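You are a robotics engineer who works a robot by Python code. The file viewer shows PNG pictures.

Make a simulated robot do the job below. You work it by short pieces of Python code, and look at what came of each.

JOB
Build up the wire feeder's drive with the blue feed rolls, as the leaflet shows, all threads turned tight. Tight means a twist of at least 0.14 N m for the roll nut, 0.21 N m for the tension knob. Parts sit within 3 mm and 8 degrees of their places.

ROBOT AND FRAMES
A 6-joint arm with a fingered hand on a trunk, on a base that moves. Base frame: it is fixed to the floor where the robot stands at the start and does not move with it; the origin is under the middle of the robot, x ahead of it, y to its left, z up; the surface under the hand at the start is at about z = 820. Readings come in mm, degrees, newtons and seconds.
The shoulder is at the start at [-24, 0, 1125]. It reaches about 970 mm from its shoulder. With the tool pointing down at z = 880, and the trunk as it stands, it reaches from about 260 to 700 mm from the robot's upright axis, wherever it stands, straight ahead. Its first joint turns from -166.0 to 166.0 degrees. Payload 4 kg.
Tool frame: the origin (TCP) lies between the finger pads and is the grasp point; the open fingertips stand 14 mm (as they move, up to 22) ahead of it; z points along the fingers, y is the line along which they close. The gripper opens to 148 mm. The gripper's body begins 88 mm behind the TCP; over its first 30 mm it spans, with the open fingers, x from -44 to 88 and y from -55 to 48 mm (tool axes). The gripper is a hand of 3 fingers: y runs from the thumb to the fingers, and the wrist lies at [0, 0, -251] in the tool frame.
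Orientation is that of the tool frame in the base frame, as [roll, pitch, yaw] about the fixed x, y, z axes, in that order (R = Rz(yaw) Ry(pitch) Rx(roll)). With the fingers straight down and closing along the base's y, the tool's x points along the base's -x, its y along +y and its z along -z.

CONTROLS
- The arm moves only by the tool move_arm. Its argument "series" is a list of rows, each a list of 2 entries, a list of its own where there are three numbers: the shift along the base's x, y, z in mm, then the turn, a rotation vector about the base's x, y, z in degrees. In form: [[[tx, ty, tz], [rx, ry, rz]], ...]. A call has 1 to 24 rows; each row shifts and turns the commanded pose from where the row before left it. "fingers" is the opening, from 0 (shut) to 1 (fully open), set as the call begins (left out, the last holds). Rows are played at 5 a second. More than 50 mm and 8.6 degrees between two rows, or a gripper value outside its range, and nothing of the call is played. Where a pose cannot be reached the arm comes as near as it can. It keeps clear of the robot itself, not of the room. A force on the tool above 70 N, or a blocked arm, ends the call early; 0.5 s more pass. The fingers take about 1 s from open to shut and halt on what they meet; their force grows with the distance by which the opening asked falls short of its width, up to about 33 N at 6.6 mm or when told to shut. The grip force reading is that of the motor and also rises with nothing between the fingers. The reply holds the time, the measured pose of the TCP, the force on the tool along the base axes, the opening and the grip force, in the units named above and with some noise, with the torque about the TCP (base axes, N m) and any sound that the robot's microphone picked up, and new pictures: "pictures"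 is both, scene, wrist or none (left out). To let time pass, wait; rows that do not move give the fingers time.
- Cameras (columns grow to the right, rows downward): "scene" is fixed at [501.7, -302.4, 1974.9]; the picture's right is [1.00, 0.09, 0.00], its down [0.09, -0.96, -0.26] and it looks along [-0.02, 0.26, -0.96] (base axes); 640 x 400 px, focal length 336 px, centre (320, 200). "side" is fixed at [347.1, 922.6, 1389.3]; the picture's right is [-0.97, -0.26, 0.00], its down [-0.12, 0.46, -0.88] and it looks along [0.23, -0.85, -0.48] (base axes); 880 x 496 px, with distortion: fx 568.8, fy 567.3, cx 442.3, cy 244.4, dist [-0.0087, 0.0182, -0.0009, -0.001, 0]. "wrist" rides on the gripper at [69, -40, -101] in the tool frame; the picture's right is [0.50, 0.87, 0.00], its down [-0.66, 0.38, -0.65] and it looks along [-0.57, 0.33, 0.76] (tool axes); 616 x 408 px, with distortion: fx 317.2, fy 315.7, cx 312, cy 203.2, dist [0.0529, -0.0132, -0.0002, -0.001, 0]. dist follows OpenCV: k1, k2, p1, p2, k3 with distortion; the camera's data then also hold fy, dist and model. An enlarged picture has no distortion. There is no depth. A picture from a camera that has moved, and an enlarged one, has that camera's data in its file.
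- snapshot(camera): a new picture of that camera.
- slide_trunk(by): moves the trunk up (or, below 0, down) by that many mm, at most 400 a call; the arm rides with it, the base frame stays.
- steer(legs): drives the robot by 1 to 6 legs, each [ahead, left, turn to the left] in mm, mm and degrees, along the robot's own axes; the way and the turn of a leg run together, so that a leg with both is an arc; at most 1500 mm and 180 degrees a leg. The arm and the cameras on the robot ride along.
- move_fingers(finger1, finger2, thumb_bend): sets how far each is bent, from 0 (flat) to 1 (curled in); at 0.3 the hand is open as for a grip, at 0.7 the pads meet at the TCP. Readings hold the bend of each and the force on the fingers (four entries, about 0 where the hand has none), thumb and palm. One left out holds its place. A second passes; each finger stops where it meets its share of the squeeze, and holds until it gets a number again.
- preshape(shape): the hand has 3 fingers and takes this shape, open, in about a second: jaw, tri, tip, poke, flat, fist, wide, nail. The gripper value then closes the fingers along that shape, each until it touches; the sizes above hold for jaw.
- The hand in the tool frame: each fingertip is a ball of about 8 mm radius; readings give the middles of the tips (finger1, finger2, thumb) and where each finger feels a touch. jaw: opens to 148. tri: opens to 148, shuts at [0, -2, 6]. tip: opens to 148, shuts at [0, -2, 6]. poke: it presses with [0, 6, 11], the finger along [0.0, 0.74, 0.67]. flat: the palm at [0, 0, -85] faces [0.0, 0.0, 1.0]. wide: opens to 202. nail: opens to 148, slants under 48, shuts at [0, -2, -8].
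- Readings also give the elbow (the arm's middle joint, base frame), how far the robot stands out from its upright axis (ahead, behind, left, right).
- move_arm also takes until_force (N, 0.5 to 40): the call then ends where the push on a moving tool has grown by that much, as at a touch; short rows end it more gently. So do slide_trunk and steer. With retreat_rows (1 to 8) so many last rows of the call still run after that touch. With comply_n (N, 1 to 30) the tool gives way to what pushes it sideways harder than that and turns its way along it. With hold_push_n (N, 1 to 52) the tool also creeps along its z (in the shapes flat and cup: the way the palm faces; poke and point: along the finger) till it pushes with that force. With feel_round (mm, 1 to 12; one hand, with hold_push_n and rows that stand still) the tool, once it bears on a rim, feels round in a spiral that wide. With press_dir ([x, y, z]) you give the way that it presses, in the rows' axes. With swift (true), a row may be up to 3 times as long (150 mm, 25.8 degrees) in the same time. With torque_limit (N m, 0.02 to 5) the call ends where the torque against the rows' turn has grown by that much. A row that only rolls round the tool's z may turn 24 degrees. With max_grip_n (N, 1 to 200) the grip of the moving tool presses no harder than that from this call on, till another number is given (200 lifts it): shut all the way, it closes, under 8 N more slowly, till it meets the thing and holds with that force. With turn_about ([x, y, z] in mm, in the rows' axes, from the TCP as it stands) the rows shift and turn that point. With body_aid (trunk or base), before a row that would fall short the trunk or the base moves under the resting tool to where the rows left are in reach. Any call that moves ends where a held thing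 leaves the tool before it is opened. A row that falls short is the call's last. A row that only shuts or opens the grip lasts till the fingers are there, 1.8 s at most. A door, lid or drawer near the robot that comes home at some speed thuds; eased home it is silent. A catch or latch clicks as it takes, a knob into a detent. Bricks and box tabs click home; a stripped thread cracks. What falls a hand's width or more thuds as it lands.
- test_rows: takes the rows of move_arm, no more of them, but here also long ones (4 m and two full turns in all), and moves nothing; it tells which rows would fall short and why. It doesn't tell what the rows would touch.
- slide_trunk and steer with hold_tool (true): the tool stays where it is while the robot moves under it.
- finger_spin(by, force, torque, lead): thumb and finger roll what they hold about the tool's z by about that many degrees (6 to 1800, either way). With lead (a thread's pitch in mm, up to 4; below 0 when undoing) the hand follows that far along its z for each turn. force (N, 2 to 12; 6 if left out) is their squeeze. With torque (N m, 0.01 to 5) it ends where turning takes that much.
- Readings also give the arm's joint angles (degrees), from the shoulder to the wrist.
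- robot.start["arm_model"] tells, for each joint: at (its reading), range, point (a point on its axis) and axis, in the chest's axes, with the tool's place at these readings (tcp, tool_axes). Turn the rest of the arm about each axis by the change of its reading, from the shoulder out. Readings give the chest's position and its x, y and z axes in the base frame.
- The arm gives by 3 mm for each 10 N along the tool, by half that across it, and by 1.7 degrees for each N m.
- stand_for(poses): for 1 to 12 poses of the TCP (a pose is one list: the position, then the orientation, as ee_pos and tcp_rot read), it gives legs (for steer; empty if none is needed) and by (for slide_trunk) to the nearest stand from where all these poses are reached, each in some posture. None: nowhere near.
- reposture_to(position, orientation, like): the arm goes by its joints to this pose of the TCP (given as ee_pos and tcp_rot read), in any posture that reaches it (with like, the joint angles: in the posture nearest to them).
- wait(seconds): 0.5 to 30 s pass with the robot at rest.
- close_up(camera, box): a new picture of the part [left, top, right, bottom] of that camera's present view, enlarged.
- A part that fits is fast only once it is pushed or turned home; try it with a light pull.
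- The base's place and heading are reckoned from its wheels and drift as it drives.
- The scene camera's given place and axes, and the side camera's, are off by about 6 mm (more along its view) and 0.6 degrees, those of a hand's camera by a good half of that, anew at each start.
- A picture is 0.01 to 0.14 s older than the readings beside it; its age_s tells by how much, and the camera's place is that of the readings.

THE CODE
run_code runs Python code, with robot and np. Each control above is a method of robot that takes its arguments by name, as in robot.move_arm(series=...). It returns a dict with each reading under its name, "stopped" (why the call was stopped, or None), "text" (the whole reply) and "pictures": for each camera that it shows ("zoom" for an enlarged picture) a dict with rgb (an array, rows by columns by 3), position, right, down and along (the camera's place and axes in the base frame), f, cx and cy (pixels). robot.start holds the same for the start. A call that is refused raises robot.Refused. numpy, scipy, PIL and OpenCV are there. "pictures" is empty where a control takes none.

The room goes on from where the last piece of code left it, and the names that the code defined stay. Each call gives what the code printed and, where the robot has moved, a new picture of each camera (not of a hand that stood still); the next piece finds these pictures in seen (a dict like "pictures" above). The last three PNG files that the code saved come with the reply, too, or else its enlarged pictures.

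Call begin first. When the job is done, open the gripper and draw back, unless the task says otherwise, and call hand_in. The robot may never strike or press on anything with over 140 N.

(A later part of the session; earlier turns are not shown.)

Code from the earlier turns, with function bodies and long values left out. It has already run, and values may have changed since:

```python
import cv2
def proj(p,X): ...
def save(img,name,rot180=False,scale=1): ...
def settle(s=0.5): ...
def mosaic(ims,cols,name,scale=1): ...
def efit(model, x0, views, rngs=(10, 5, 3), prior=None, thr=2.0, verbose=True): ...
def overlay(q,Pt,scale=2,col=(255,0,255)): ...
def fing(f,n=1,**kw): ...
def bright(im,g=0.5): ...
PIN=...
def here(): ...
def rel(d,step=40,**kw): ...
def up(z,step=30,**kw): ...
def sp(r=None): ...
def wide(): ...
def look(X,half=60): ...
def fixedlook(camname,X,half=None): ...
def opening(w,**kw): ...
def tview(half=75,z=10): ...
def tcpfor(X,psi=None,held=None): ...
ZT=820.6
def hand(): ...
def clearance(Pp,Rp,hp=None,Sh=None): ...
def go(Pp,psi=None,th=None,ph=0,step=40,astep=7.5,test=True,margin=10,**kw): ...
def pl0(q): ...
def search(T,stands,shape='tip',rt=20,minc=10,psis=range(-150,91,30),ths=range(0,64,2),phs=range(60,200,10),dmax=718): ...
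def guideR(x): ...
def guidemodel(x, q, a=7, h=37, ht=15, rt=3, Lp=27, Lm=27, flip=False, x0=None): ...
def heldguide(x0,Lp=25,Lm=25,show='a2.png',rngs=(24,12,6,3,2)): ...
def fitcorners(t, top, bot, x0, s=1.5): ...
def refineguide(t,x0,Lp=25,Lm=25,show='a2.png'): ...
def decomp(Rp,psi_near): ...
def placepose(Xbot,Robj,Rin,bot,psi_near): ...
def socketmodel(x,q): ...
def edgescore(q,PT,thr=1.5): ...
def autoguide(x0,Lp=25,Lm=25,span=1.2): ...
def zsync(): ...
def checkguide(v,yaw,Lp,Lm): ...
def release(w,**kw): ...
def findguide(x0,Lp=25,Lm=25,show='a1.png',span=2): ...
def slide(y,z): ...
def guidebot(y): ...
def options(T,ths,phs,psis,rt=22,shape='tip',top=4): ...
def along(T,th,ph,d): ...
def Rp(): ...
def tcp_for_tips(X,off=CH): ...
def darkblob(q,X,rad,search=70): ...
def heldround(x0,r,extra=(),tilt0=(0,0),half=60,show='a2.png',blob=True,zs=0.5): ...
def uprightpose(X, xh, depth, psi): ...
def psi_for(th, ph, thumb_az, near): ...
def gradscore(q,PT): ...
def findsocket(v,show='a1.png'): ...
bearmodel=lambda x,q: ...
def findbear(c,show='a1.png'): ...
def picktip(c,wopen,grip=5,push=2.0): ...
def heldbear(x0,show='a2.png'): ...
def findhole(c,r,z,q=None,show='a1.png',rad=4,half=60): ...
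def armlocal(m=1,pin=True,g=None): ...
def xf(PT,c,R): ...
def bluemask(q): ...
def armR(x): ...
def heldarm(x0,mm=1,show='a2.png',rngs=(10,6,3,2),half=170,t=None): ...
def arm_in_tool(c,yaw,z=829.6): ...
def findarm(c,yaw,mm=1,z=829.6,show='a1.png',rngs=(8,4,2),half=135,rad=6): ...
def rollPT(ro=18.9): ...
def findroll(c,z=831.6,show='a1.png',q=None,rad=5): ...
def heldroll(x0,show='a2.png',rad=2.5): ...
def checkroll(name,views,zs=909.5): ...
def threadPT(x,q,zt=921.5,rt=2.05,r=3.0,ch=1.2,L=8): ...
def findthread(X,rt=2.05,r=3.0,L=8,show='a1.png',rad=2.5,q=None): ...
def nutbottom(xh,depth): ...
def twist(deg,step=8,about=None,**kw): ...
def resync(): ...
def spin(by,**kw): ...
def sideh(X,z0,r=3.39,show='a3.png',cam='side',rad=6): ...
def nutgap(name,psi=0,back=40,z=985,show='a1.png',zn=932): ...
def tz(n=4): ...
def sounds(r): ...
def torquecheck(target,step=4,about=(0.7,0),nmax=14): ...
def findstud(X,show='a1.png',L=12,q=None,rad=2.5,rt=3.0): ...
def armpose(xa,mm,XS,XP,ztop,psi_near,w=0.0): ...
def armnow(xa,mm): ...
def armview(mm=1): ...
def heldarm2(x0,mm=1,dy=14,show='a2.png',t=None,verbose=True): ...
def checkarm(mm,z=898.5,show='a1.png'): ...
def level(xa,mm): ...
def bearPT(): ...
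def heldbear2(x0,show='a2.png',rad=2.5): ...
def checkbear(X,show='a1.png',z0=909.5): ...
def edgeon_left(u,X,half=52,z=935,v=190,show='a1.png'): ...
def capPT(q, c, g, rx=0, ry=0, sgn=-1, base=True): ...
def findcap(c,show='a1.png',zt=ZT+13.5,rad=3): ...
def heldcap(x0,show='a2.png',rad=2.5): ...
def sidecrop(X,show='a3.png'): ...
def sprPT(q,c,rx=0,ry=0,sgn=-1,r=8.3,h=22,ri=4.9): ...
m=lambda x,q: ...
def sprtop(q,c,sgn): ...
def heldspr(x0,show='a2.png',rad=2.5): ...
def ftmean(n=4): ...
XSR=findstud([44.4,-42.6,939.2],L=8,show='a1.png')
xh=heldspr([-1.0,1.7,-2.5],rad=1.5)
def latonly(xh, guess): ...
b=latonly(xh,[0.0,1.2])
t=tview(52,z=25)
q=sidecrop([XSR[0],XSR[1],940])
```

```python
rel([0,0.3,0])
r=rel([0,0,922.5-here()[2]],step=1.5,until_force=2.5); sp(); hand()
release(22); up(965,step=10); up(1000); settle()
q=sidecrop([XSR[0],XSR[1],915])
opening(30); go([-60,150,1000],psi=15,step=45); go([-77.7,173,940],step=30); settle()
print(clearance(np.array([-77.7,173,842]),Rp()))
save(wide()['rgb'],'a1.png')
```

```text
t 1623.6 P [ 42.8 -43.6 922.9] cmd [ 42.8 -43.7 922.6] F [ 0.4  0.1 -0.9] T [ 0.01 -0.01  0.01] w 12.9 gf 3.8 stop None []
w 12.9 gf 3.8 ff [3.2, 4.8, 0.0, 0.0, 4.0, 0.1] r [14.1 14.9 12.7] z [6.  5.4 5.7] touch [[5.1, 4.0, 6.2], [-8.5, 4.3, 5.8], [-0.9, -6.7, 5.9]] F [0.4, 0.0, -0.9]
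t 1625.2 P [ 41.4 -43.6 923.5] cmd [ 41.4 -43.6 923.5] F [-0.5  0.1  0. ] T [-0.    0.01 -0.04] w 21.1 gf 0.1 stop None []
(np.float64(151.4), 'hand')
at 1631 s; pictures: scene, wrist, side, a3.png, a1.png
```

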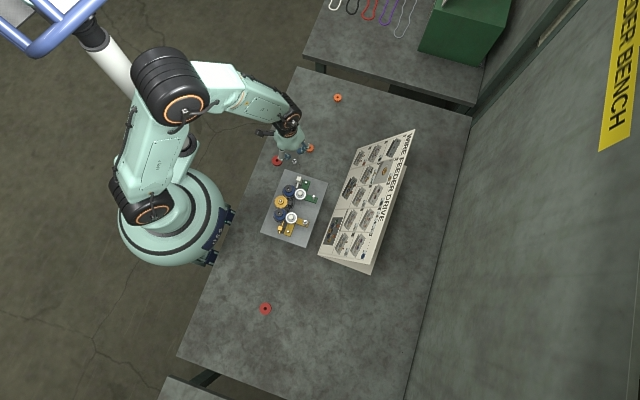

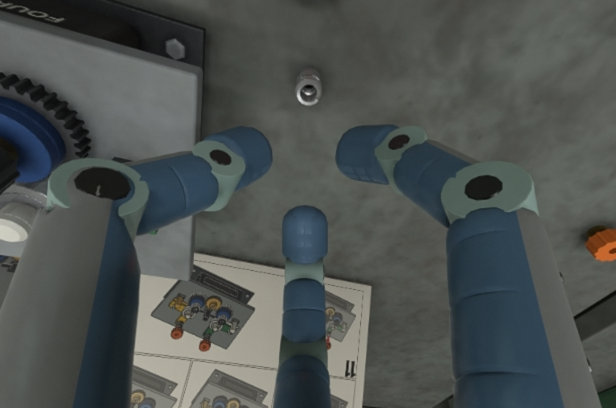

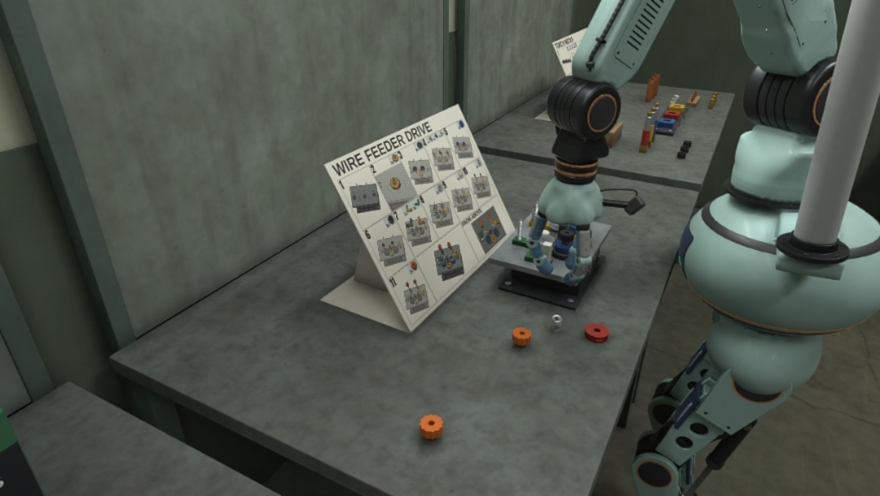

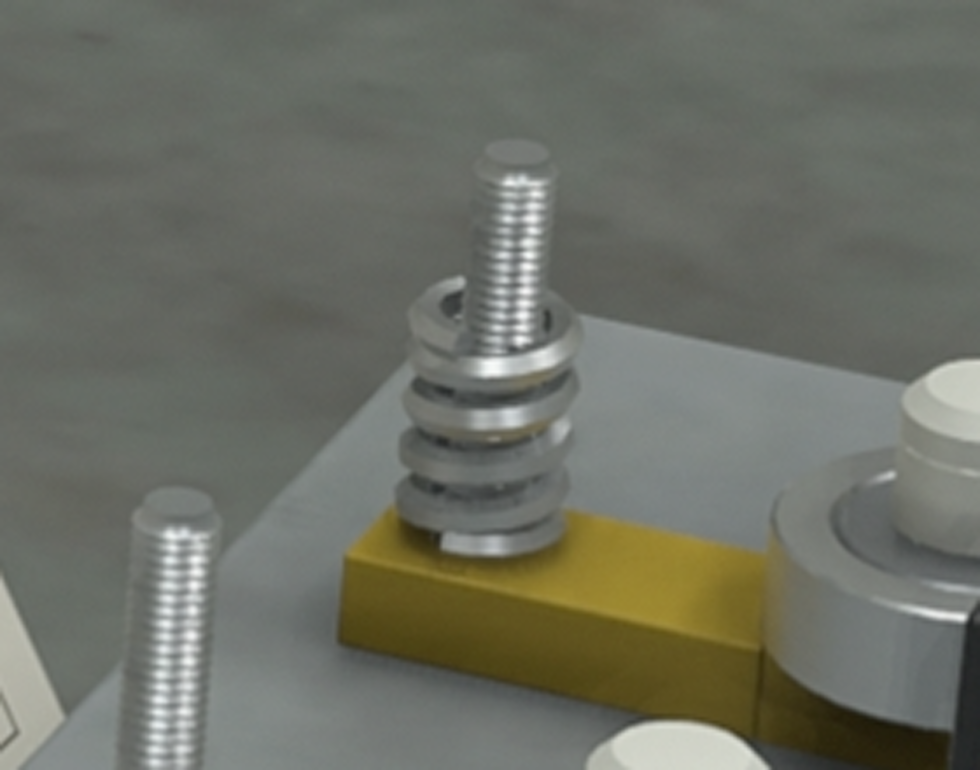

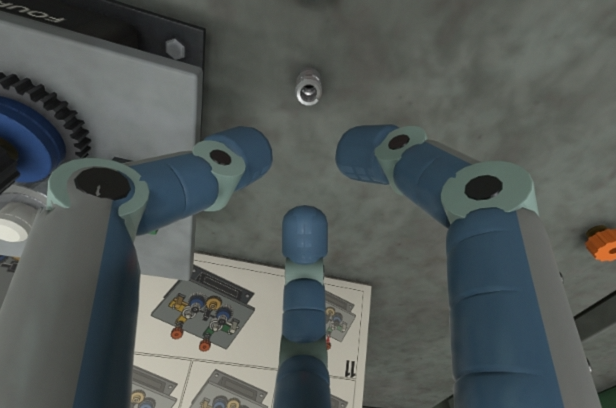

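```python
go([-77.7,173,935],psi=-30,astep=8); up(880,step=12,until_force=4); settle()
qa=look([-77.7,173,832],52)
def findspr(qs,c,show='m.png'):
    m=lambda x,q:sprPT(q,[x[0],x[1],ZT+22.8],r=8.4,h=22.8)
    _,a,b=max((sum(np.minimum(gradscore(q,m([c[0]+a,c[1]+b],q)),12).sum() for q in qs),a,b) for a in np.arange(-3.5,3.6,.25) for b in np.arange(-3.5,3.6,.25))
    x=efit(m,[c[0]+a,c[1]+b],qs,rngs=(8,5,3),thr=.6); mosaic([overlay(q,m(x,q)[0],1.3) for q in qs],len(qs),show); return x
qs=fixedlook('side',[-77.7,173,832])
S2=findspr([qa],[-77.7,173])
print(proj(qs,[S2[0],S2[1],832])); save(overlay(qs,sprPT(qs,[S2[0],S2[1],ZT+22.8],r=8.4,h=22.8)[0],1),'a3.png')
```

```text
fit [-77.68 173.16] n 66 of 78 med 0.77 inl 0.65
[[438.57 249.02]]
at 1636 s; pictures: scene, wrist, side, m.png, a3.png
```

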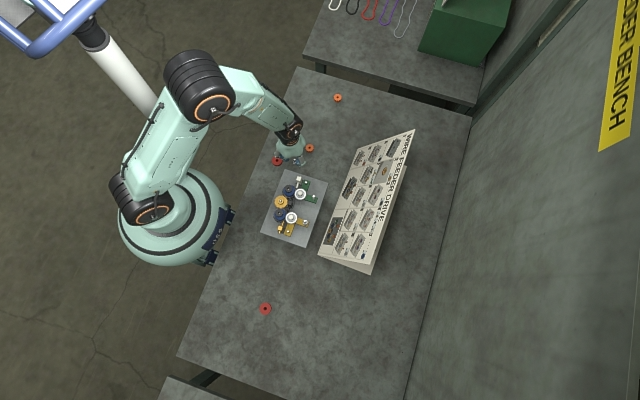

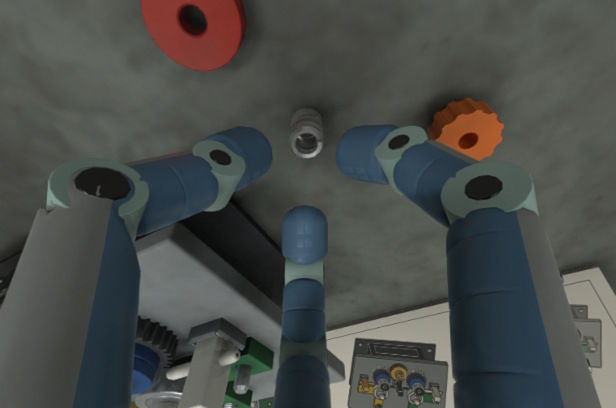

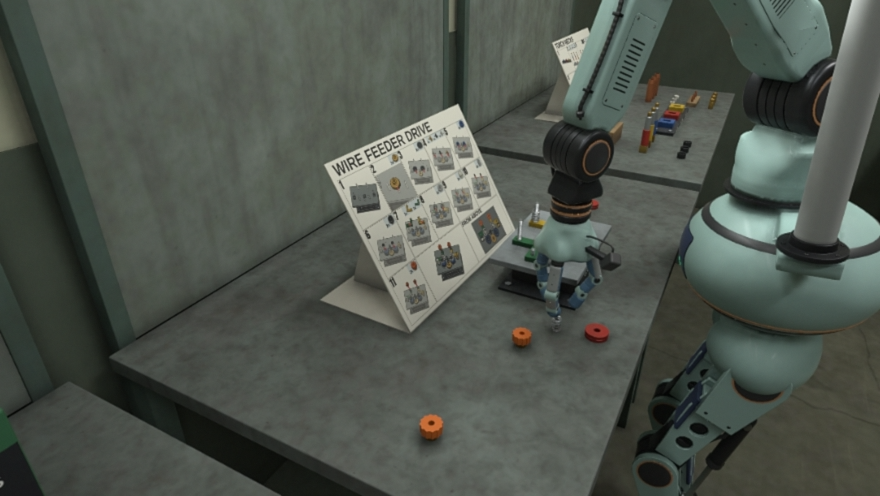

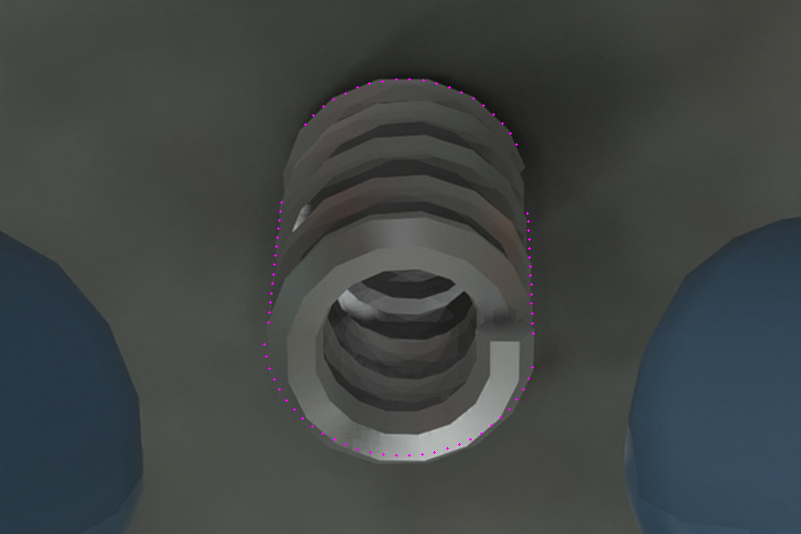

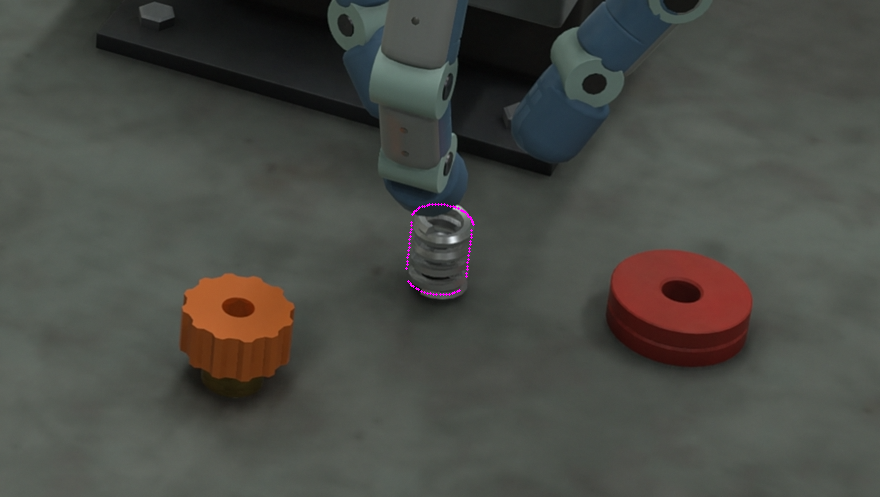

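```python
go(tcpfor([S2[0],S2[1],865],held=[0.2,0.8]),step=8,until_force=4); settle()
r=rel([0,0,842-here()[2]],step=2,until_force=2.5); settle(); sp(); assert not r['stopped']
fing(0,n=4,max_grip_n=6); hand()
rel([0,0,10],step=2); settle(.5); hand(); sp()
rel([0,10,40],step=12); up(1000,step=25)
go(tcpfor([44.4,43.8,1000],psi=15,held=[-0.2,1.3]),psi=15,step=30,astep=8); up(982,step=9); settle()
XSL=findstud([44.0,43.8,939.2],L=8,show='a1.png')
xh=heldspr([-0.3,1.2,-2.5],rad=2.0); fm=ftmean().mean(0); print(fm)
b=latonly(xh,fm[:2]+[-0.3,0.6]); print(b)
go(tcpfor([XSL[0],XSL[1],939.2+4+21.4],held=b),step=8,test=False); settle(); sp()
q=sidecrop([XSL[0],XSL[1],948]); print(proj(q,[XSL[0],XSL[1],960])-proj(q,[XSL[0],XSL[1],930]))
t=tview(52,z=25); save(cv2.resize(bright(t['rgb'],.8),None,fx=1.5,fy=1.5),'a1.png')
```

```text
t 1640.9 P [-78.3 172.3 841.8] cmd [-78.4 172.7 841.9] F [ 0.6 -0.3 -0.1] T [-0.    0.01  0.01] w 28.8 gf 0.1 stop None []
w 12.0 gf 5.5 ff [5.3, 4.9, 0.0, 0.0, 4.6, 0.1] r [15.8 12.6 13.1] z [6.5 5.9 6.2] touch [[7.2, 5.3, 6.5], [-5.9, 4.0, 6.1], [1.6, -7.8, 5.7]] F [-0.3, -0.7, -0.1]
w 12.6 gf 6.2 ff [6.2, 5.1, 0.0, 0.1, 4.9, 0.0] r [15.  12.8 13.1] z [5.7 5.8 6.2] touch [[7.8, 4.9, 6.1], [-5.6, 4.8, 5.7], [2.2, -8.1, 5.9]] F [-0.6, -0.6, 0.8]
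t 1644.6 P [-77.4 173.5 852.2] cmd [-78.2 172.8 852. ] F [-0.4 -0.7  0.8] T [-0.01 -0.    0.02] w 12.6 gf 6.2 stop None []
fit [44.19 43.14] n 50 of 66 med 0.44 inl 0.92
fit [1.87 0.55] n 10 of 40 med 0.43 inl 0.6
[ 0.36 -0.32  5.52]
[0.63 1.26]
t 1653.4 P [ 45.6  41.7 964.6] cmd [ 44.7  41.8 964.5] F [ 0.8 -0.  -0.6] T [0.   0.04 0.01] w 12.8 gf 4.6 stop None []
[[  6.46 -88.02]]
at 1653 s; pictures: scene, wrist, side, a2.png, a3.png, a1.png
```

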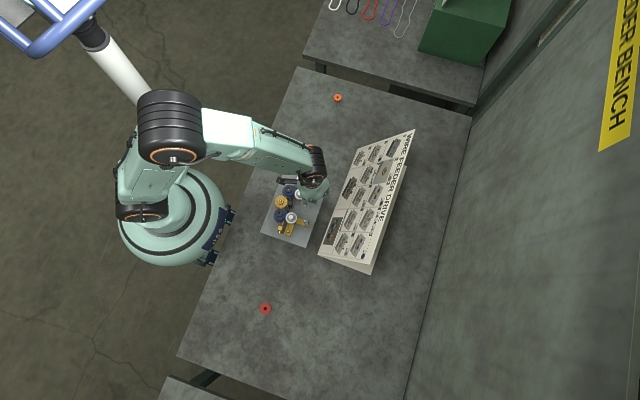

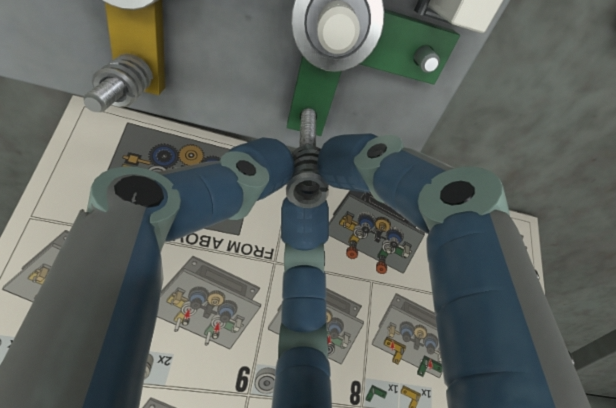

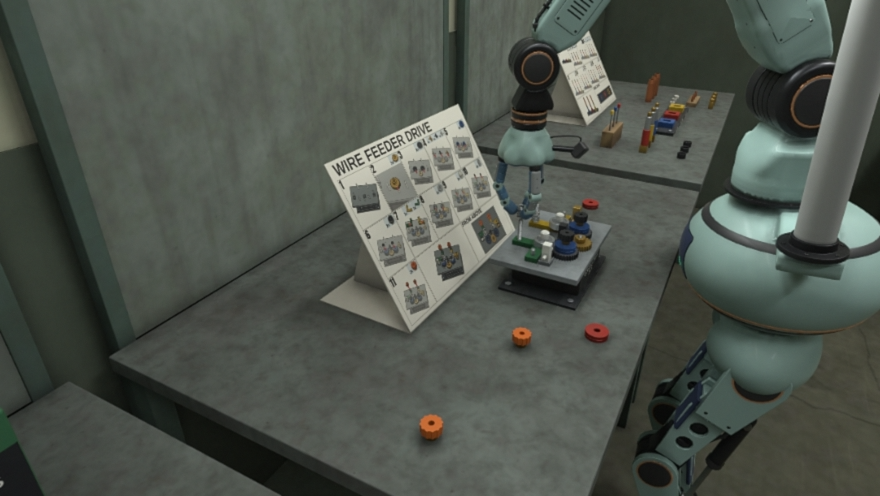

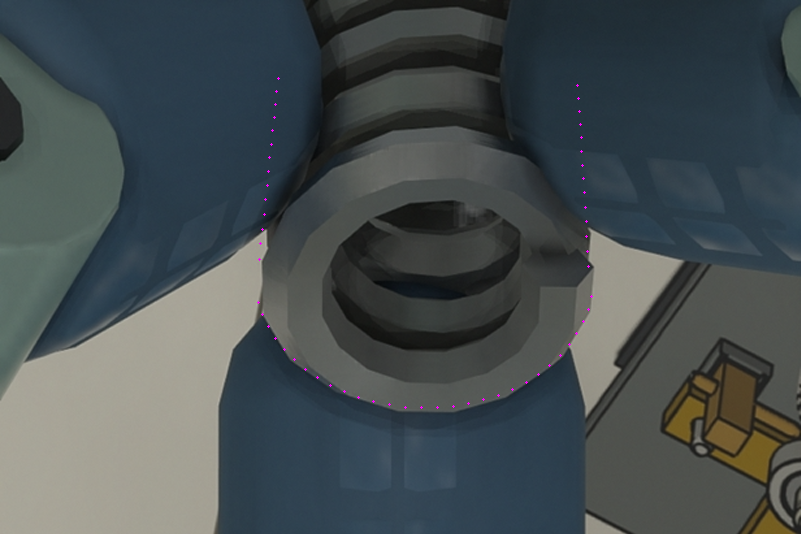

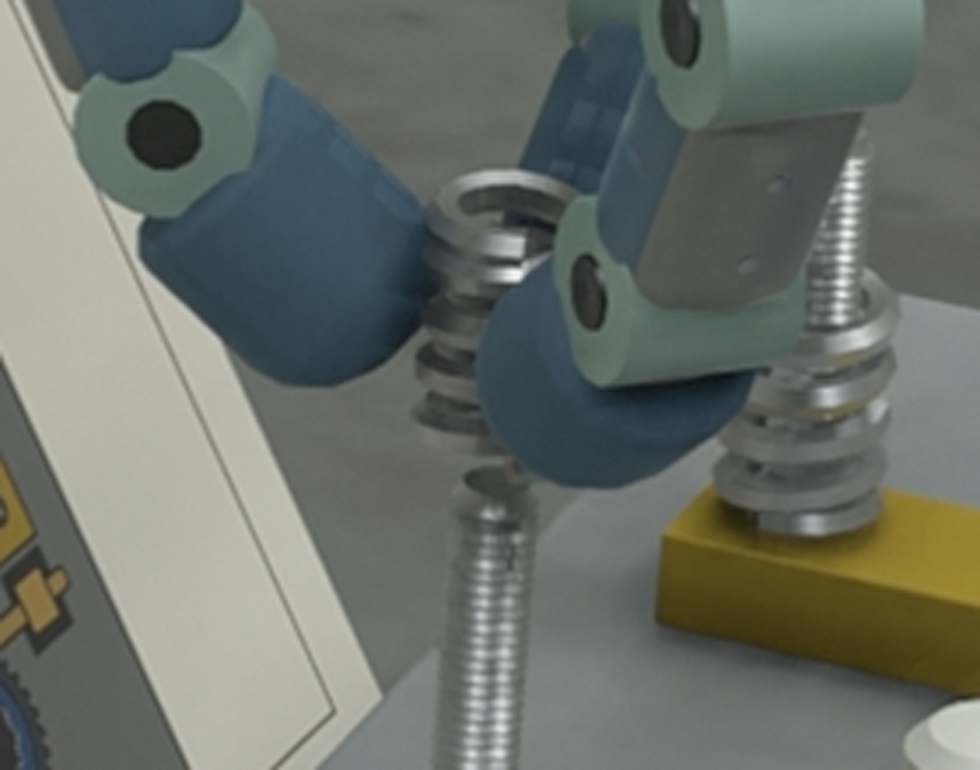

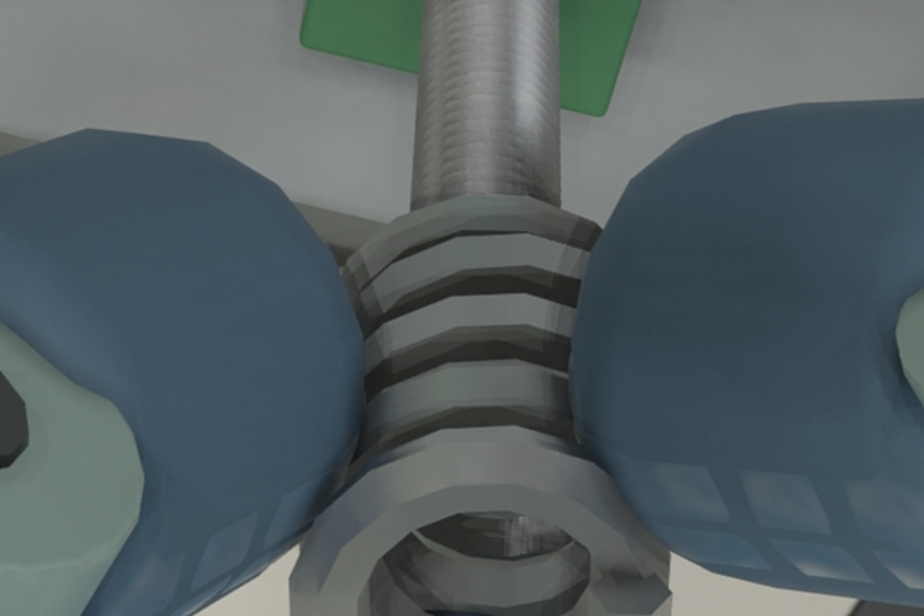

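```python
r=rel([0,0,-12],step=1.0,until_force=2.5); sp(); assert not r['stopped']
r=rel([0,0,922.5-here()[2]],step=1.5,until_force=2.5); sp(); hand(); assert here()[2]<930
release(22); up(965,step=10); up(1000); settle()
q=sidecrop([XSL[0],XSL[1],915])
opening(42); go([-43,239,1000],psi=15,step=45); up(900,step=30); up(875,step=12); settle()
K1=findhole([-43,239],4.41,843.5,rad=4)
q=look([K1[0],K1[1],838],62); save(q['rgb'],'a2.png')
```

```text
t 1656.2 P [ 45.   43.1 952.2] cmd [ 44.8  42.  952.5] F [-0.4 -0.2 -0.5] T [ 0.01 -0.01 -0.02] w 12.8 gf 3.9 stop None []
t 1660.4 P [ 44.9  42.3 922.6] cmd [ 44.8  42.  922.5] F [-0.2  0.1 -0.6] T [-0.04  0.02 -0.04] w 12.8 gf 4.1 stop None []
w 12.8 gf 4.1 ff [4.6, 3.3, 0.0, 0.1, 3.1, 0.1] r [15.  14.1 13.9] z [4.6 5.4 6. ] touch [[8.2, 5.1, 6.4], [-5.3, 4.9, 6.8], [1.6, -8.1, 5.5]] F [-0.2, 0.2, -0.6]
t 1661.9 P [ 44.8  42.2 922.8] cmd [ 44.8  42.2 922.8] F [-0.2 -1.1  0.2] T [ 0.03 -0.    0.01] w 20.6 gf 0.1 stop None []
fit [-42.31 238.74] n 50 of 50 med 0.37 inl 1.0
at 1670 s; pictures: scene, wrist, side, a3.png, a1.png, a2.png
```

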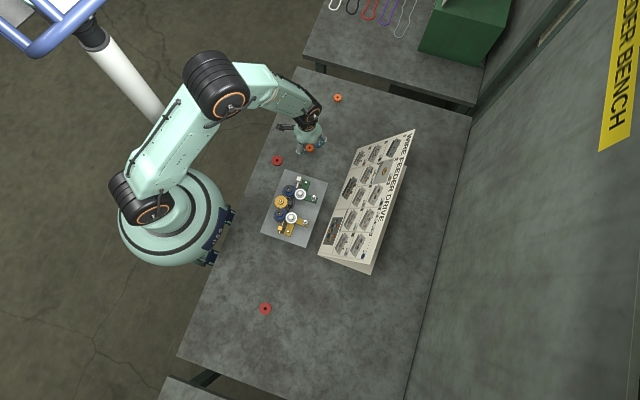

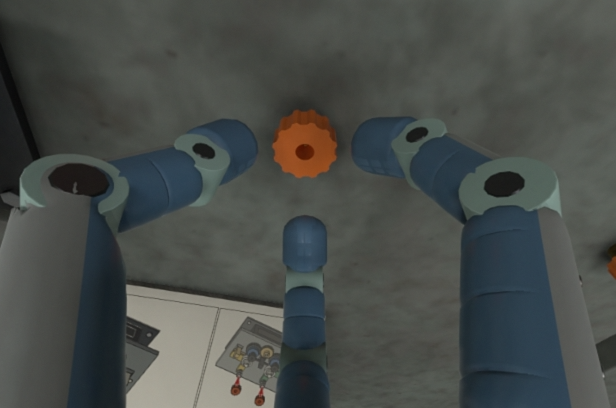

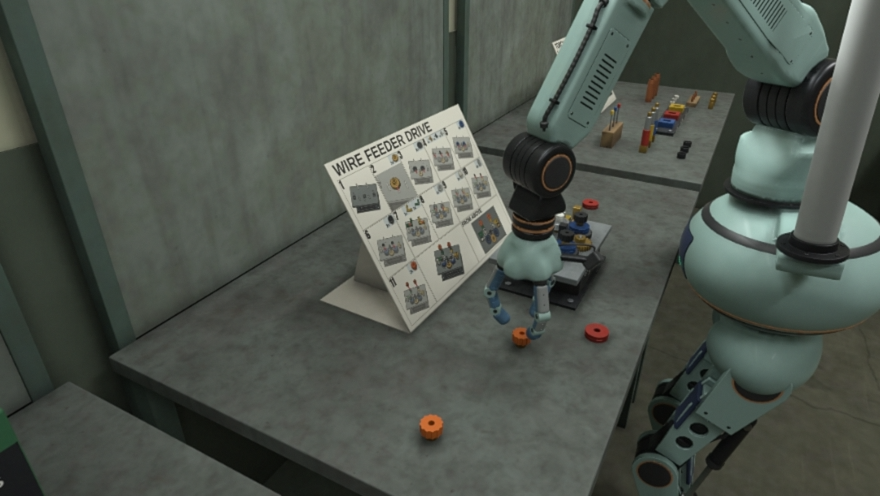

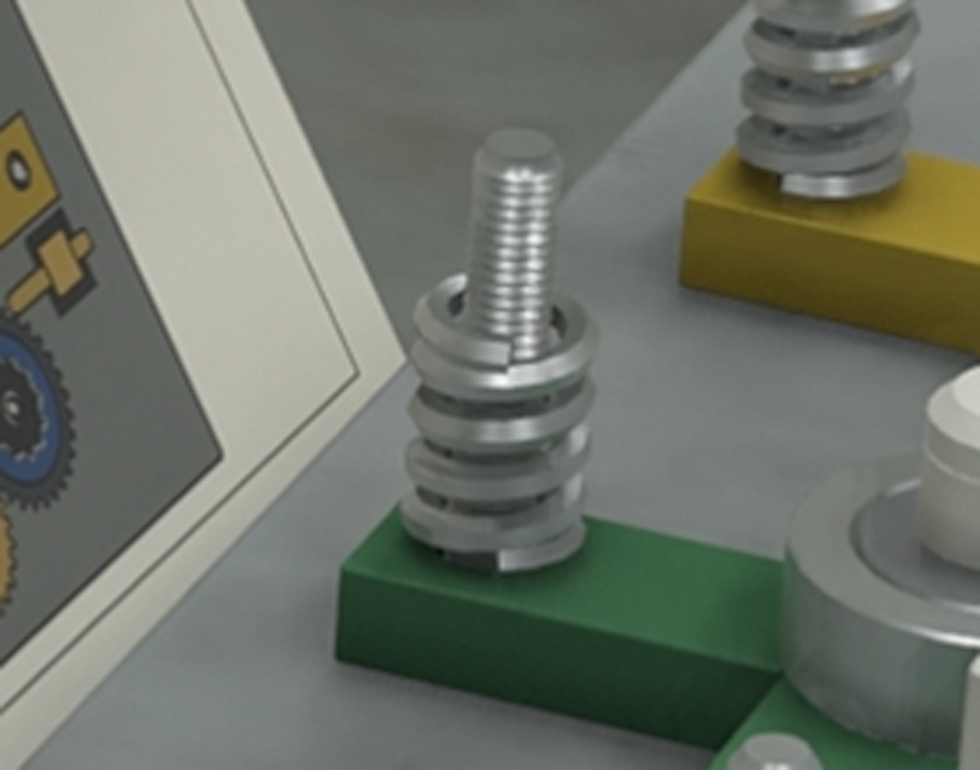

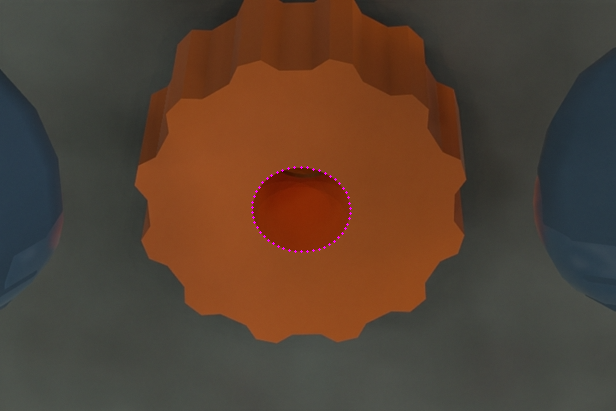

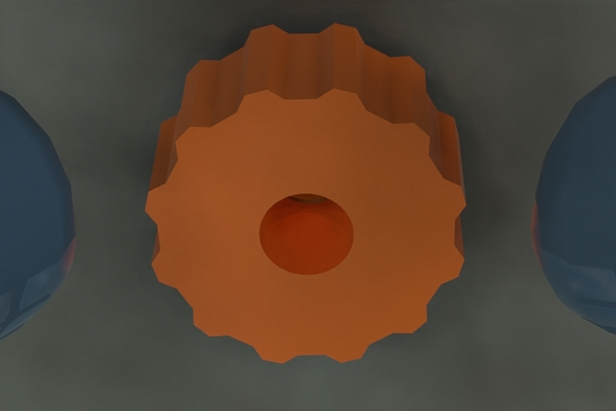

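```python
opening(42)
go(tcpfor([K1[0],K1[1],860],held=[0.6,0.3]),step=10); 
r=rel([0,0,843.3-here()[2]],step=2,until_force=3); settle(); sp()
fing(0,n=4,max_grip_n=8); hand()
rel([0,0,10],step=2); settle(1); hand(); sp()
xh=heldround([0.6,0.3,-0.3],4.41,blob=False); assert np.hypot(*xh[3:5])<2
up(900,step=18); up(1005,step=30)
go(tcpfor([43.8,-42.6,1005],held=xh),step=45); up(982,step=9); settle()
XSR=findstud([43.8,-42.6,939.2],L=8,show='a1.png')
xh=heldround(xh[:3],4.41,blob=False); b=nutbottom(xh,23); print(b)
go(tcpfor([XSR[0],XSR[1],939.2+5+b[2]],held=b),step=8,test=False); settle(); sp()
q=sidecrop([XSR[0],XSR[1],948])
```

```text
t 1673.7 P [-43.4 238.1 842.7] cmd [-41.9 238.3 843.2] F [-0.5  0.2 -0.5] T [ 0.04  0.01 -0.02] w 40.6 gf 0.1 stop None []
w 25.6 gf 7.6 ff [7.1, 7.5, 0.0, 0.0, 6.8, 0.1] r [20.6 19.8 20.7] z [6.4 5.8 6.4] touch [[12.3, 8.2, 6.1], [-12.8, 6.1, 6.2], [1.8, -14.8, 6.8]] F [1.2, -0.1, -0.8]
w 25.6 gf 8.1 ff [7.1, 7.6, 0.0, 0.1, 6.8, 0.0] r [20.6 19.8 20.7] z [6.4 5.8 6.4] touch [[12.7, 7.5, 6.6], [-13.1, 6.1, 5.9], [0.8, -15.4, 6.1]] F [-0.7, -0.2, 0.0]
t 1677.8 P [-42.  239.3 851.2] cmd [-41.9 238.4 852.8] F [-0.6 -0.4  0. ] T [-0.01 -0.01  0.  ] w 25.6 gf 8.1 stop None []
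fit [ 0.53  0.08 -0.61 -0.59  0.22] n 65 of 60 med 0.06 inl 1.0
fit [ 44.   -42.44] n 50 of 66 med 0.46 inl 0.96
fit [ 0.52  0.39 -0.72 -0.09  0.15] n 65 of 60 med 0.04 inl 1.0
[ 0.58  0.43 22.28]
t 1686.1 P [ 44.8 -41.  967.3] cmd [ 44.5 -42.5 966.7] F [ 0.1 -0.4 -0.3] T [-0.02  0.05  0.  ] w 25.6 gf 7.9 stop None []
at 1686 s; pictures: scene, wrist, side, a1.png, a2.png, a3.png
```

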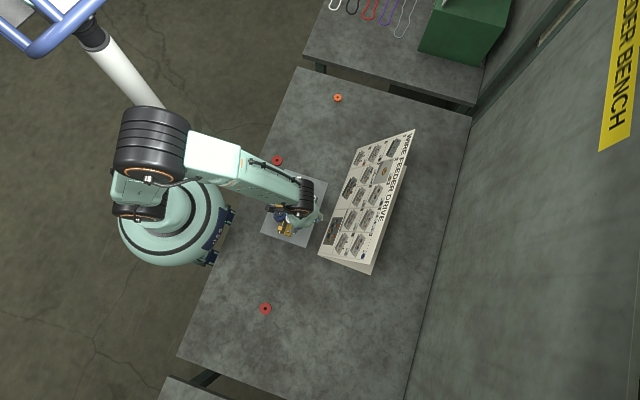

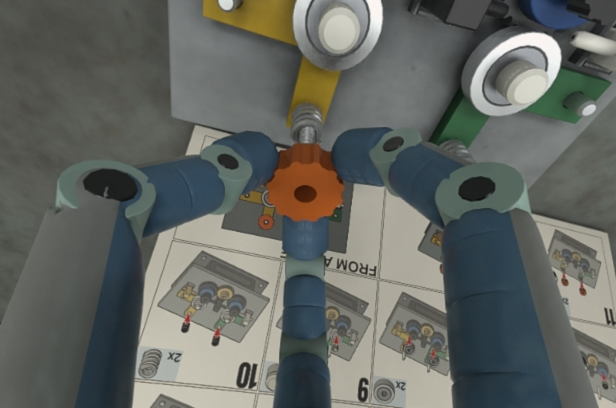

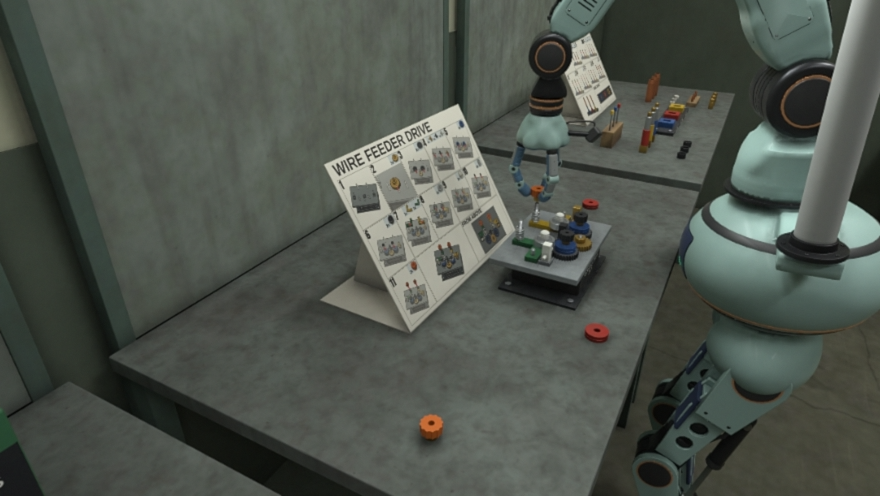

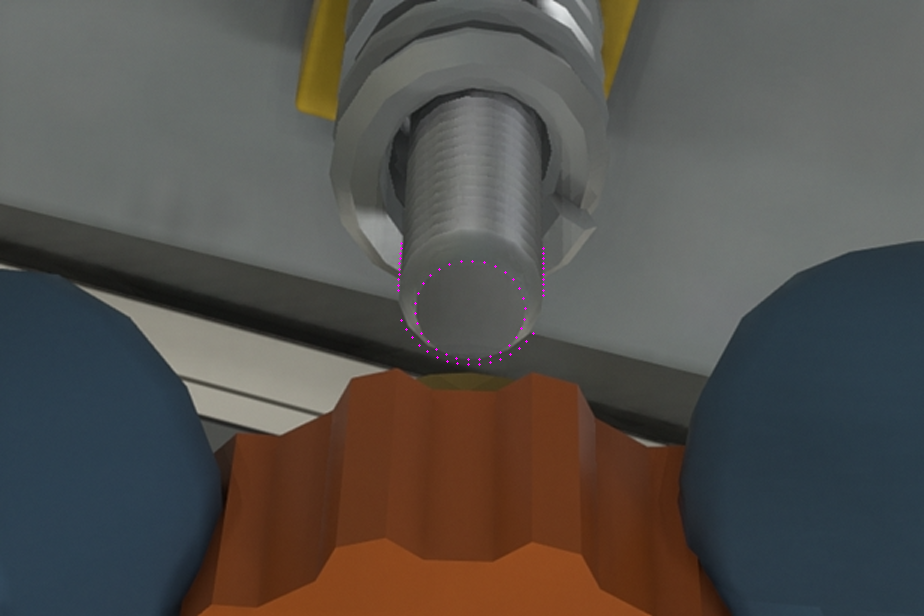

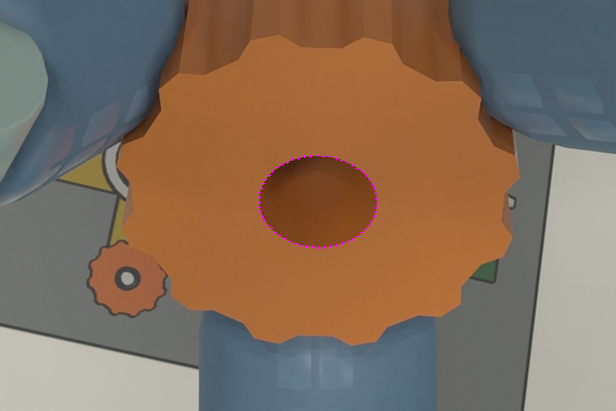

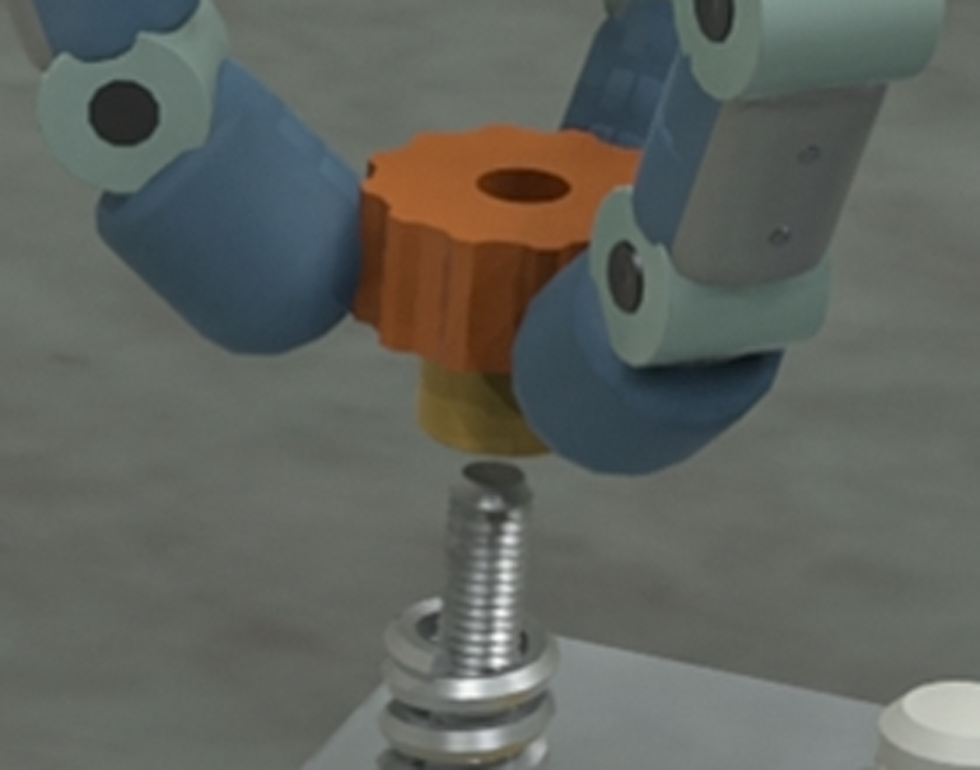

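```python
rel([0.35,0.15,0])
r=rel([0,0,-20],step=0.85,until_force=3); sp(); settle(); sp(); hand(); zsync()
xh=heldround(xh[:3],4.41,blob=False); q=sidecrop([XSR[0],XSR[1],938])
```

```text
STOPPED stopped in row 23: the force on the tool changed by as much as was asked; the commanded pose now lies on the row's line, as far along as the tool got []
t 1691.5 P [ 44.2 -42.8 950.2] cmd [ 44.8 -42.4 950.2] F [ 0.2  0.1 -0.3] T [-0.   -0.03  0.  ] w 25.7 gf 7.9 stop stopped in row 23: the force on the tool changed by as much as was asked; the commanded pose now lies on the row's line, as far along as the tool got []
t 1692.0 P [ 44.2 -42.8 950.4] cmd [ 44.8 -42.4 950.2] F [ 0.4  0.3 -3.1] T [0.01 0.01 0.03] w 25.7 gf 7.7 stop None []
w 25.7 gf 7.7 ff [7.0, 7.4, 0.1, 0.0, 7.7, 0.0] r [20.6 20.3 19.8] z [6.4 6.2 5.9] touch [[12.9, 7.8, 6.2], [-13.1, 6.8, 5.8], [1.3, -14.0, 5.4]] F [0.5, 0.2, -3.1]
fit [ 0.72  0.5  -0.57 -0.05 -0.29] n 65 of 60 med 0.04 inl 1.0
at 1692 s; pictures: scene, wrist, side, a2.png, a3.png
```

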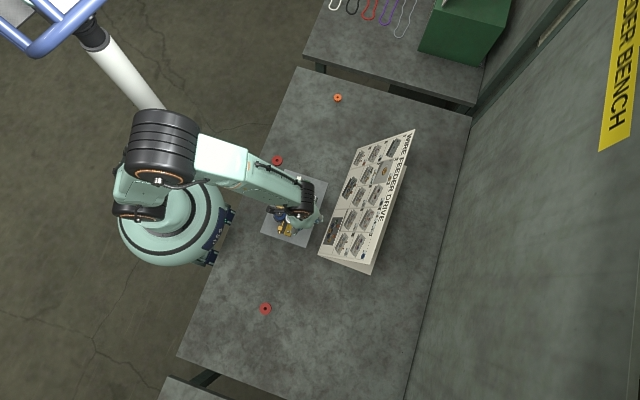

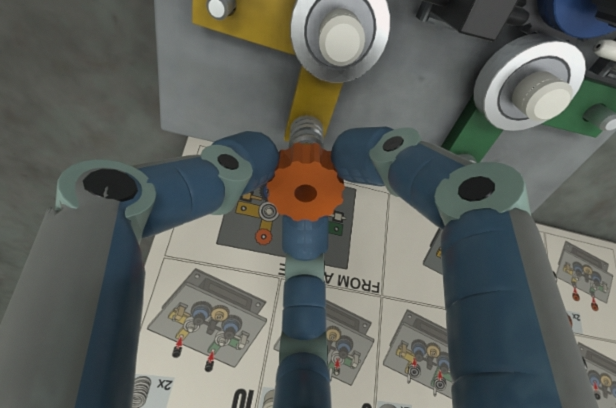

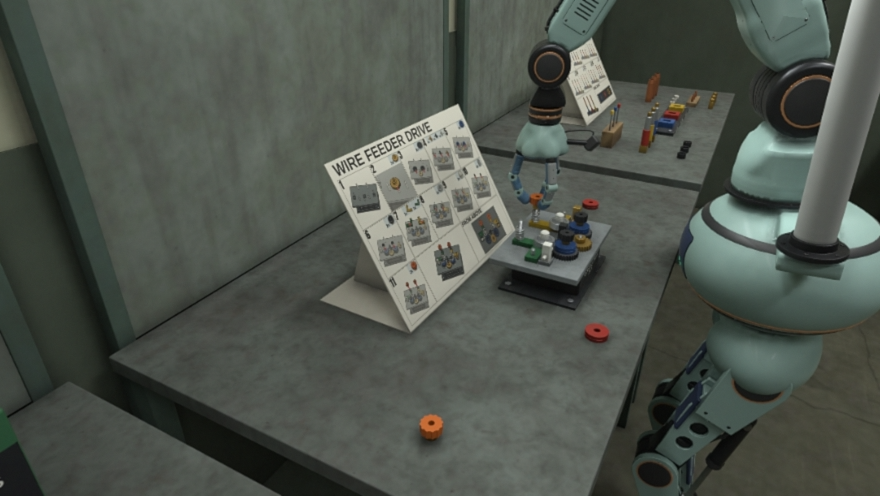

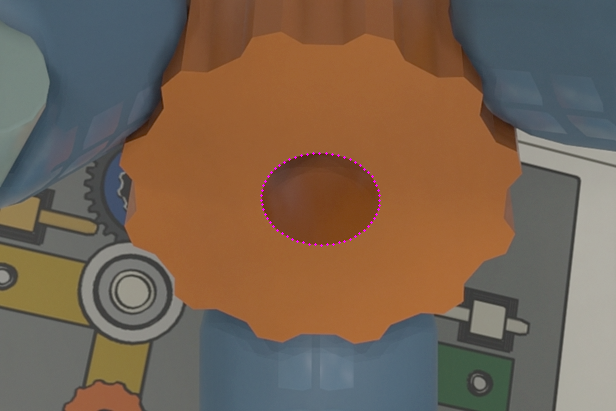

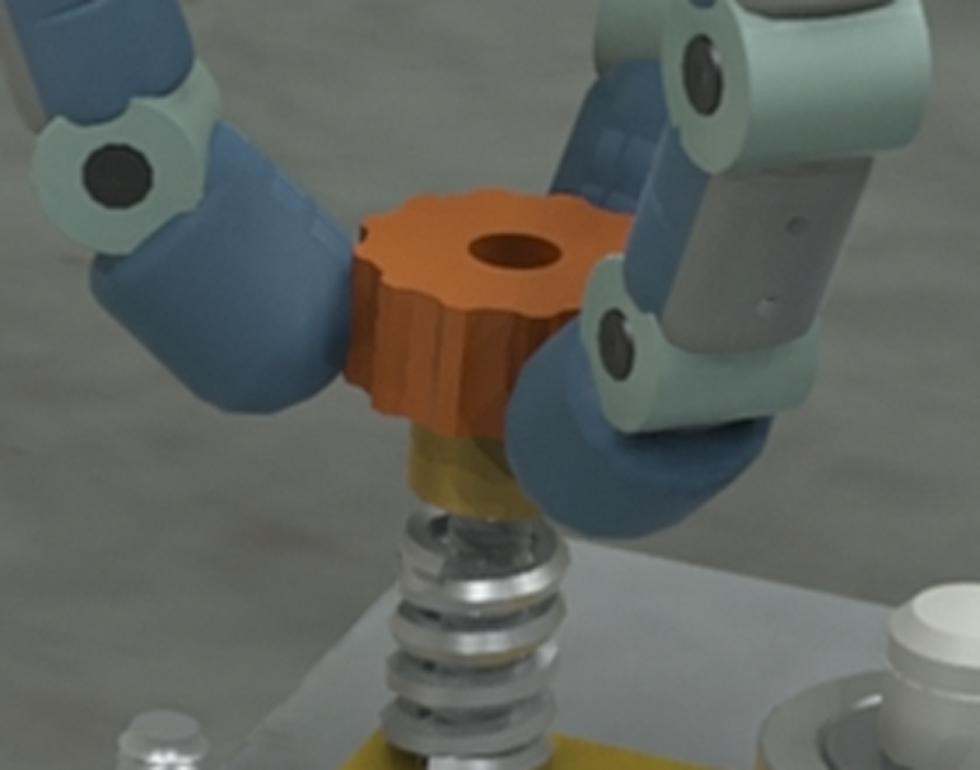

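```python
r=twist(90,about=xh,hold_push_n=3,torque_limit=0.12); sp()
assert not r['stopped']
print(sideh(PIN['SR'],950.5,r=4.41,show=None))
r=spin(1000,torque=0.27,lead=1.25)
print(sideh(PIN['SR'],947,r=4.41))
```

```text
t 1694.9 P [ 43.9 -43.4 950.1] cmd [ 43.9 -43.4 950.1] F [-0.5 -0.   3.1] T [ 0.   -0.02  0.01] w 24.5 gf 7.5 stop None []
(np.float64(951.7), np.float64(0.2))
['wrist_force: [0.3, -0.2, 0.5]', 'mean force: [0.07, -0.13, 0.1]', 'ft_torque: [-0.05, -0.01, -0.02]', 'gripper_width: 35.3', 'grip_force: 0.1', 'finger forces: [0.0, 0.0, 0.0, 0.1, 0.0, 0.1]', 'fingertips: [[22.1, 13.3, 5.6], [-22.3, 12.2, 6.5], [0.3, -25.6, 5.7]]', 'stops so far: 2', 'fingers rolled: 1000.0', 'strokes: 7'] dt 61.1 P [ 42.47 -44.64 952.9 ] psi -175.3
(np.float64(948.2), np.float64(0.2))
at 1756 s; pictures: scene, wrist, side, a3.png
```

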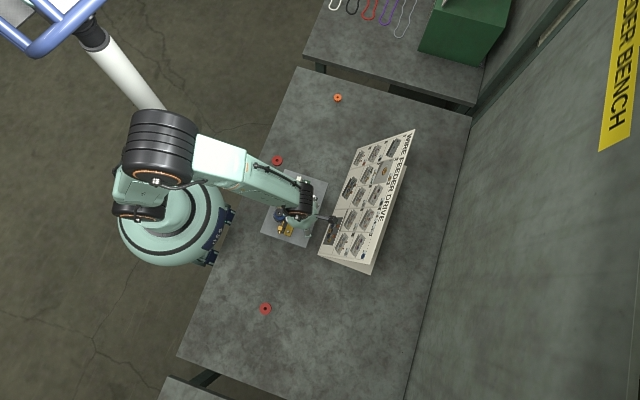

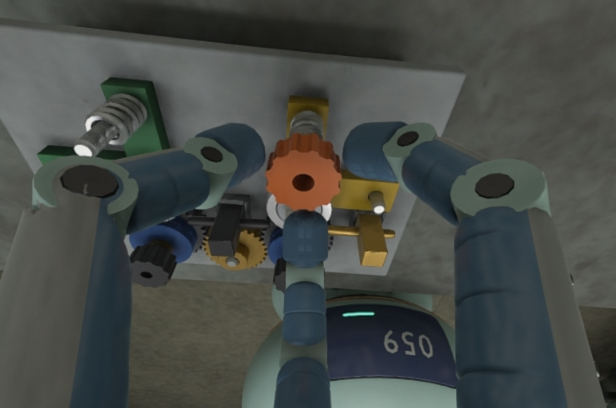

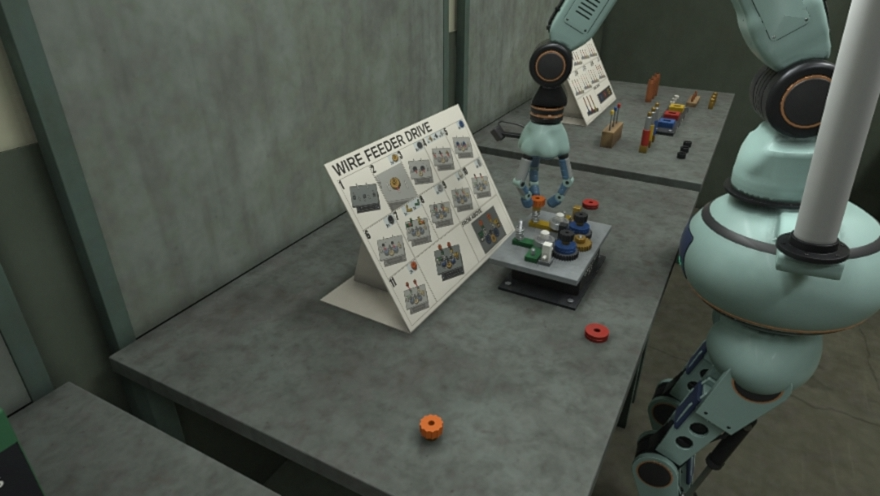

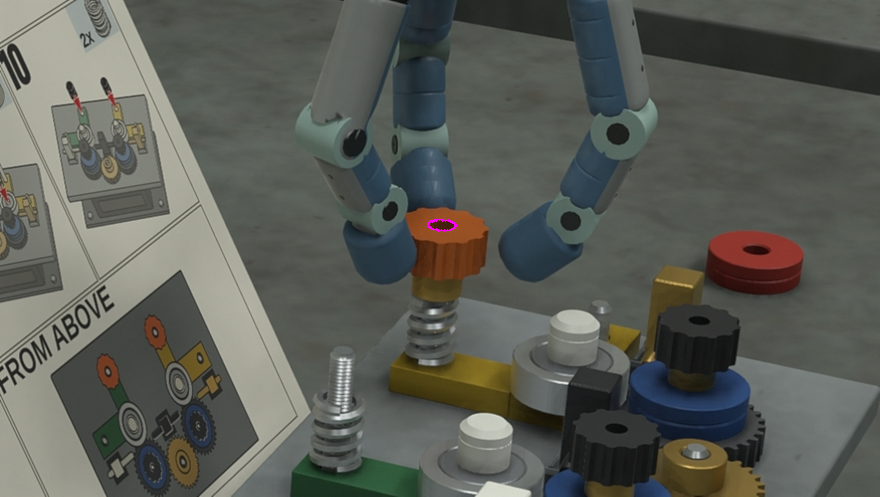

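```python
def regrip_pose(X,ztop,psi=-90,r=4.41,dz=-0.5):
    go([here()[0],here()[1],max(here()[2],ztop)],psi=psi,th=0,step=3,astep=8); settle()
    XN=findhole(X,r,ztop,rad=3); go(tcpfor([XN[0],XN[1],ztop+dz],held=[0.7,0.2]),step=2); return XN
opening(38)
XK=regrip_pose(XSR,947.4)
r=spin(900,torque=0.27,lead=1.25)
print(sideh(PIN['SR'],946,r=4.41)); q=sidecrop([XSR[0],XSR[1],925],show='a2.png')
```

```text
fit [ 44.77 -44.63] n 50 of 50 med 0.45 inl 1.0
['wrist_force: [0.3, 0.8, 0.3]', 'mean force: [0.84, -0.58, 0.05]', 'ft_torque: [-0.02, -0.01, 0.01]', 'gripper_width: 34.5', 'grip_force: 0.1', 'finger forces: [0.0, 0.0, 0.0, 0.0, 0.1, 0.1]', 'fingertips: [[22.0, 12.2, 5.9], [-22.0, 12.8, 5.7], [0.5, -25.1, 5.6]]', 'stops so far: 2', 'fingers rolled: 434.0', 'strokes: 5', 'stopped: the twist at the wrist rose to the torque asked for'] dt 37.4 P [ 45.38 -40.86 947.  ] psi -173.7
(np.float64(946.75), np.float64(0.2))
at 1798 s; pictures: scene, wrist, side, a1.png, a3.png, a2.png
```

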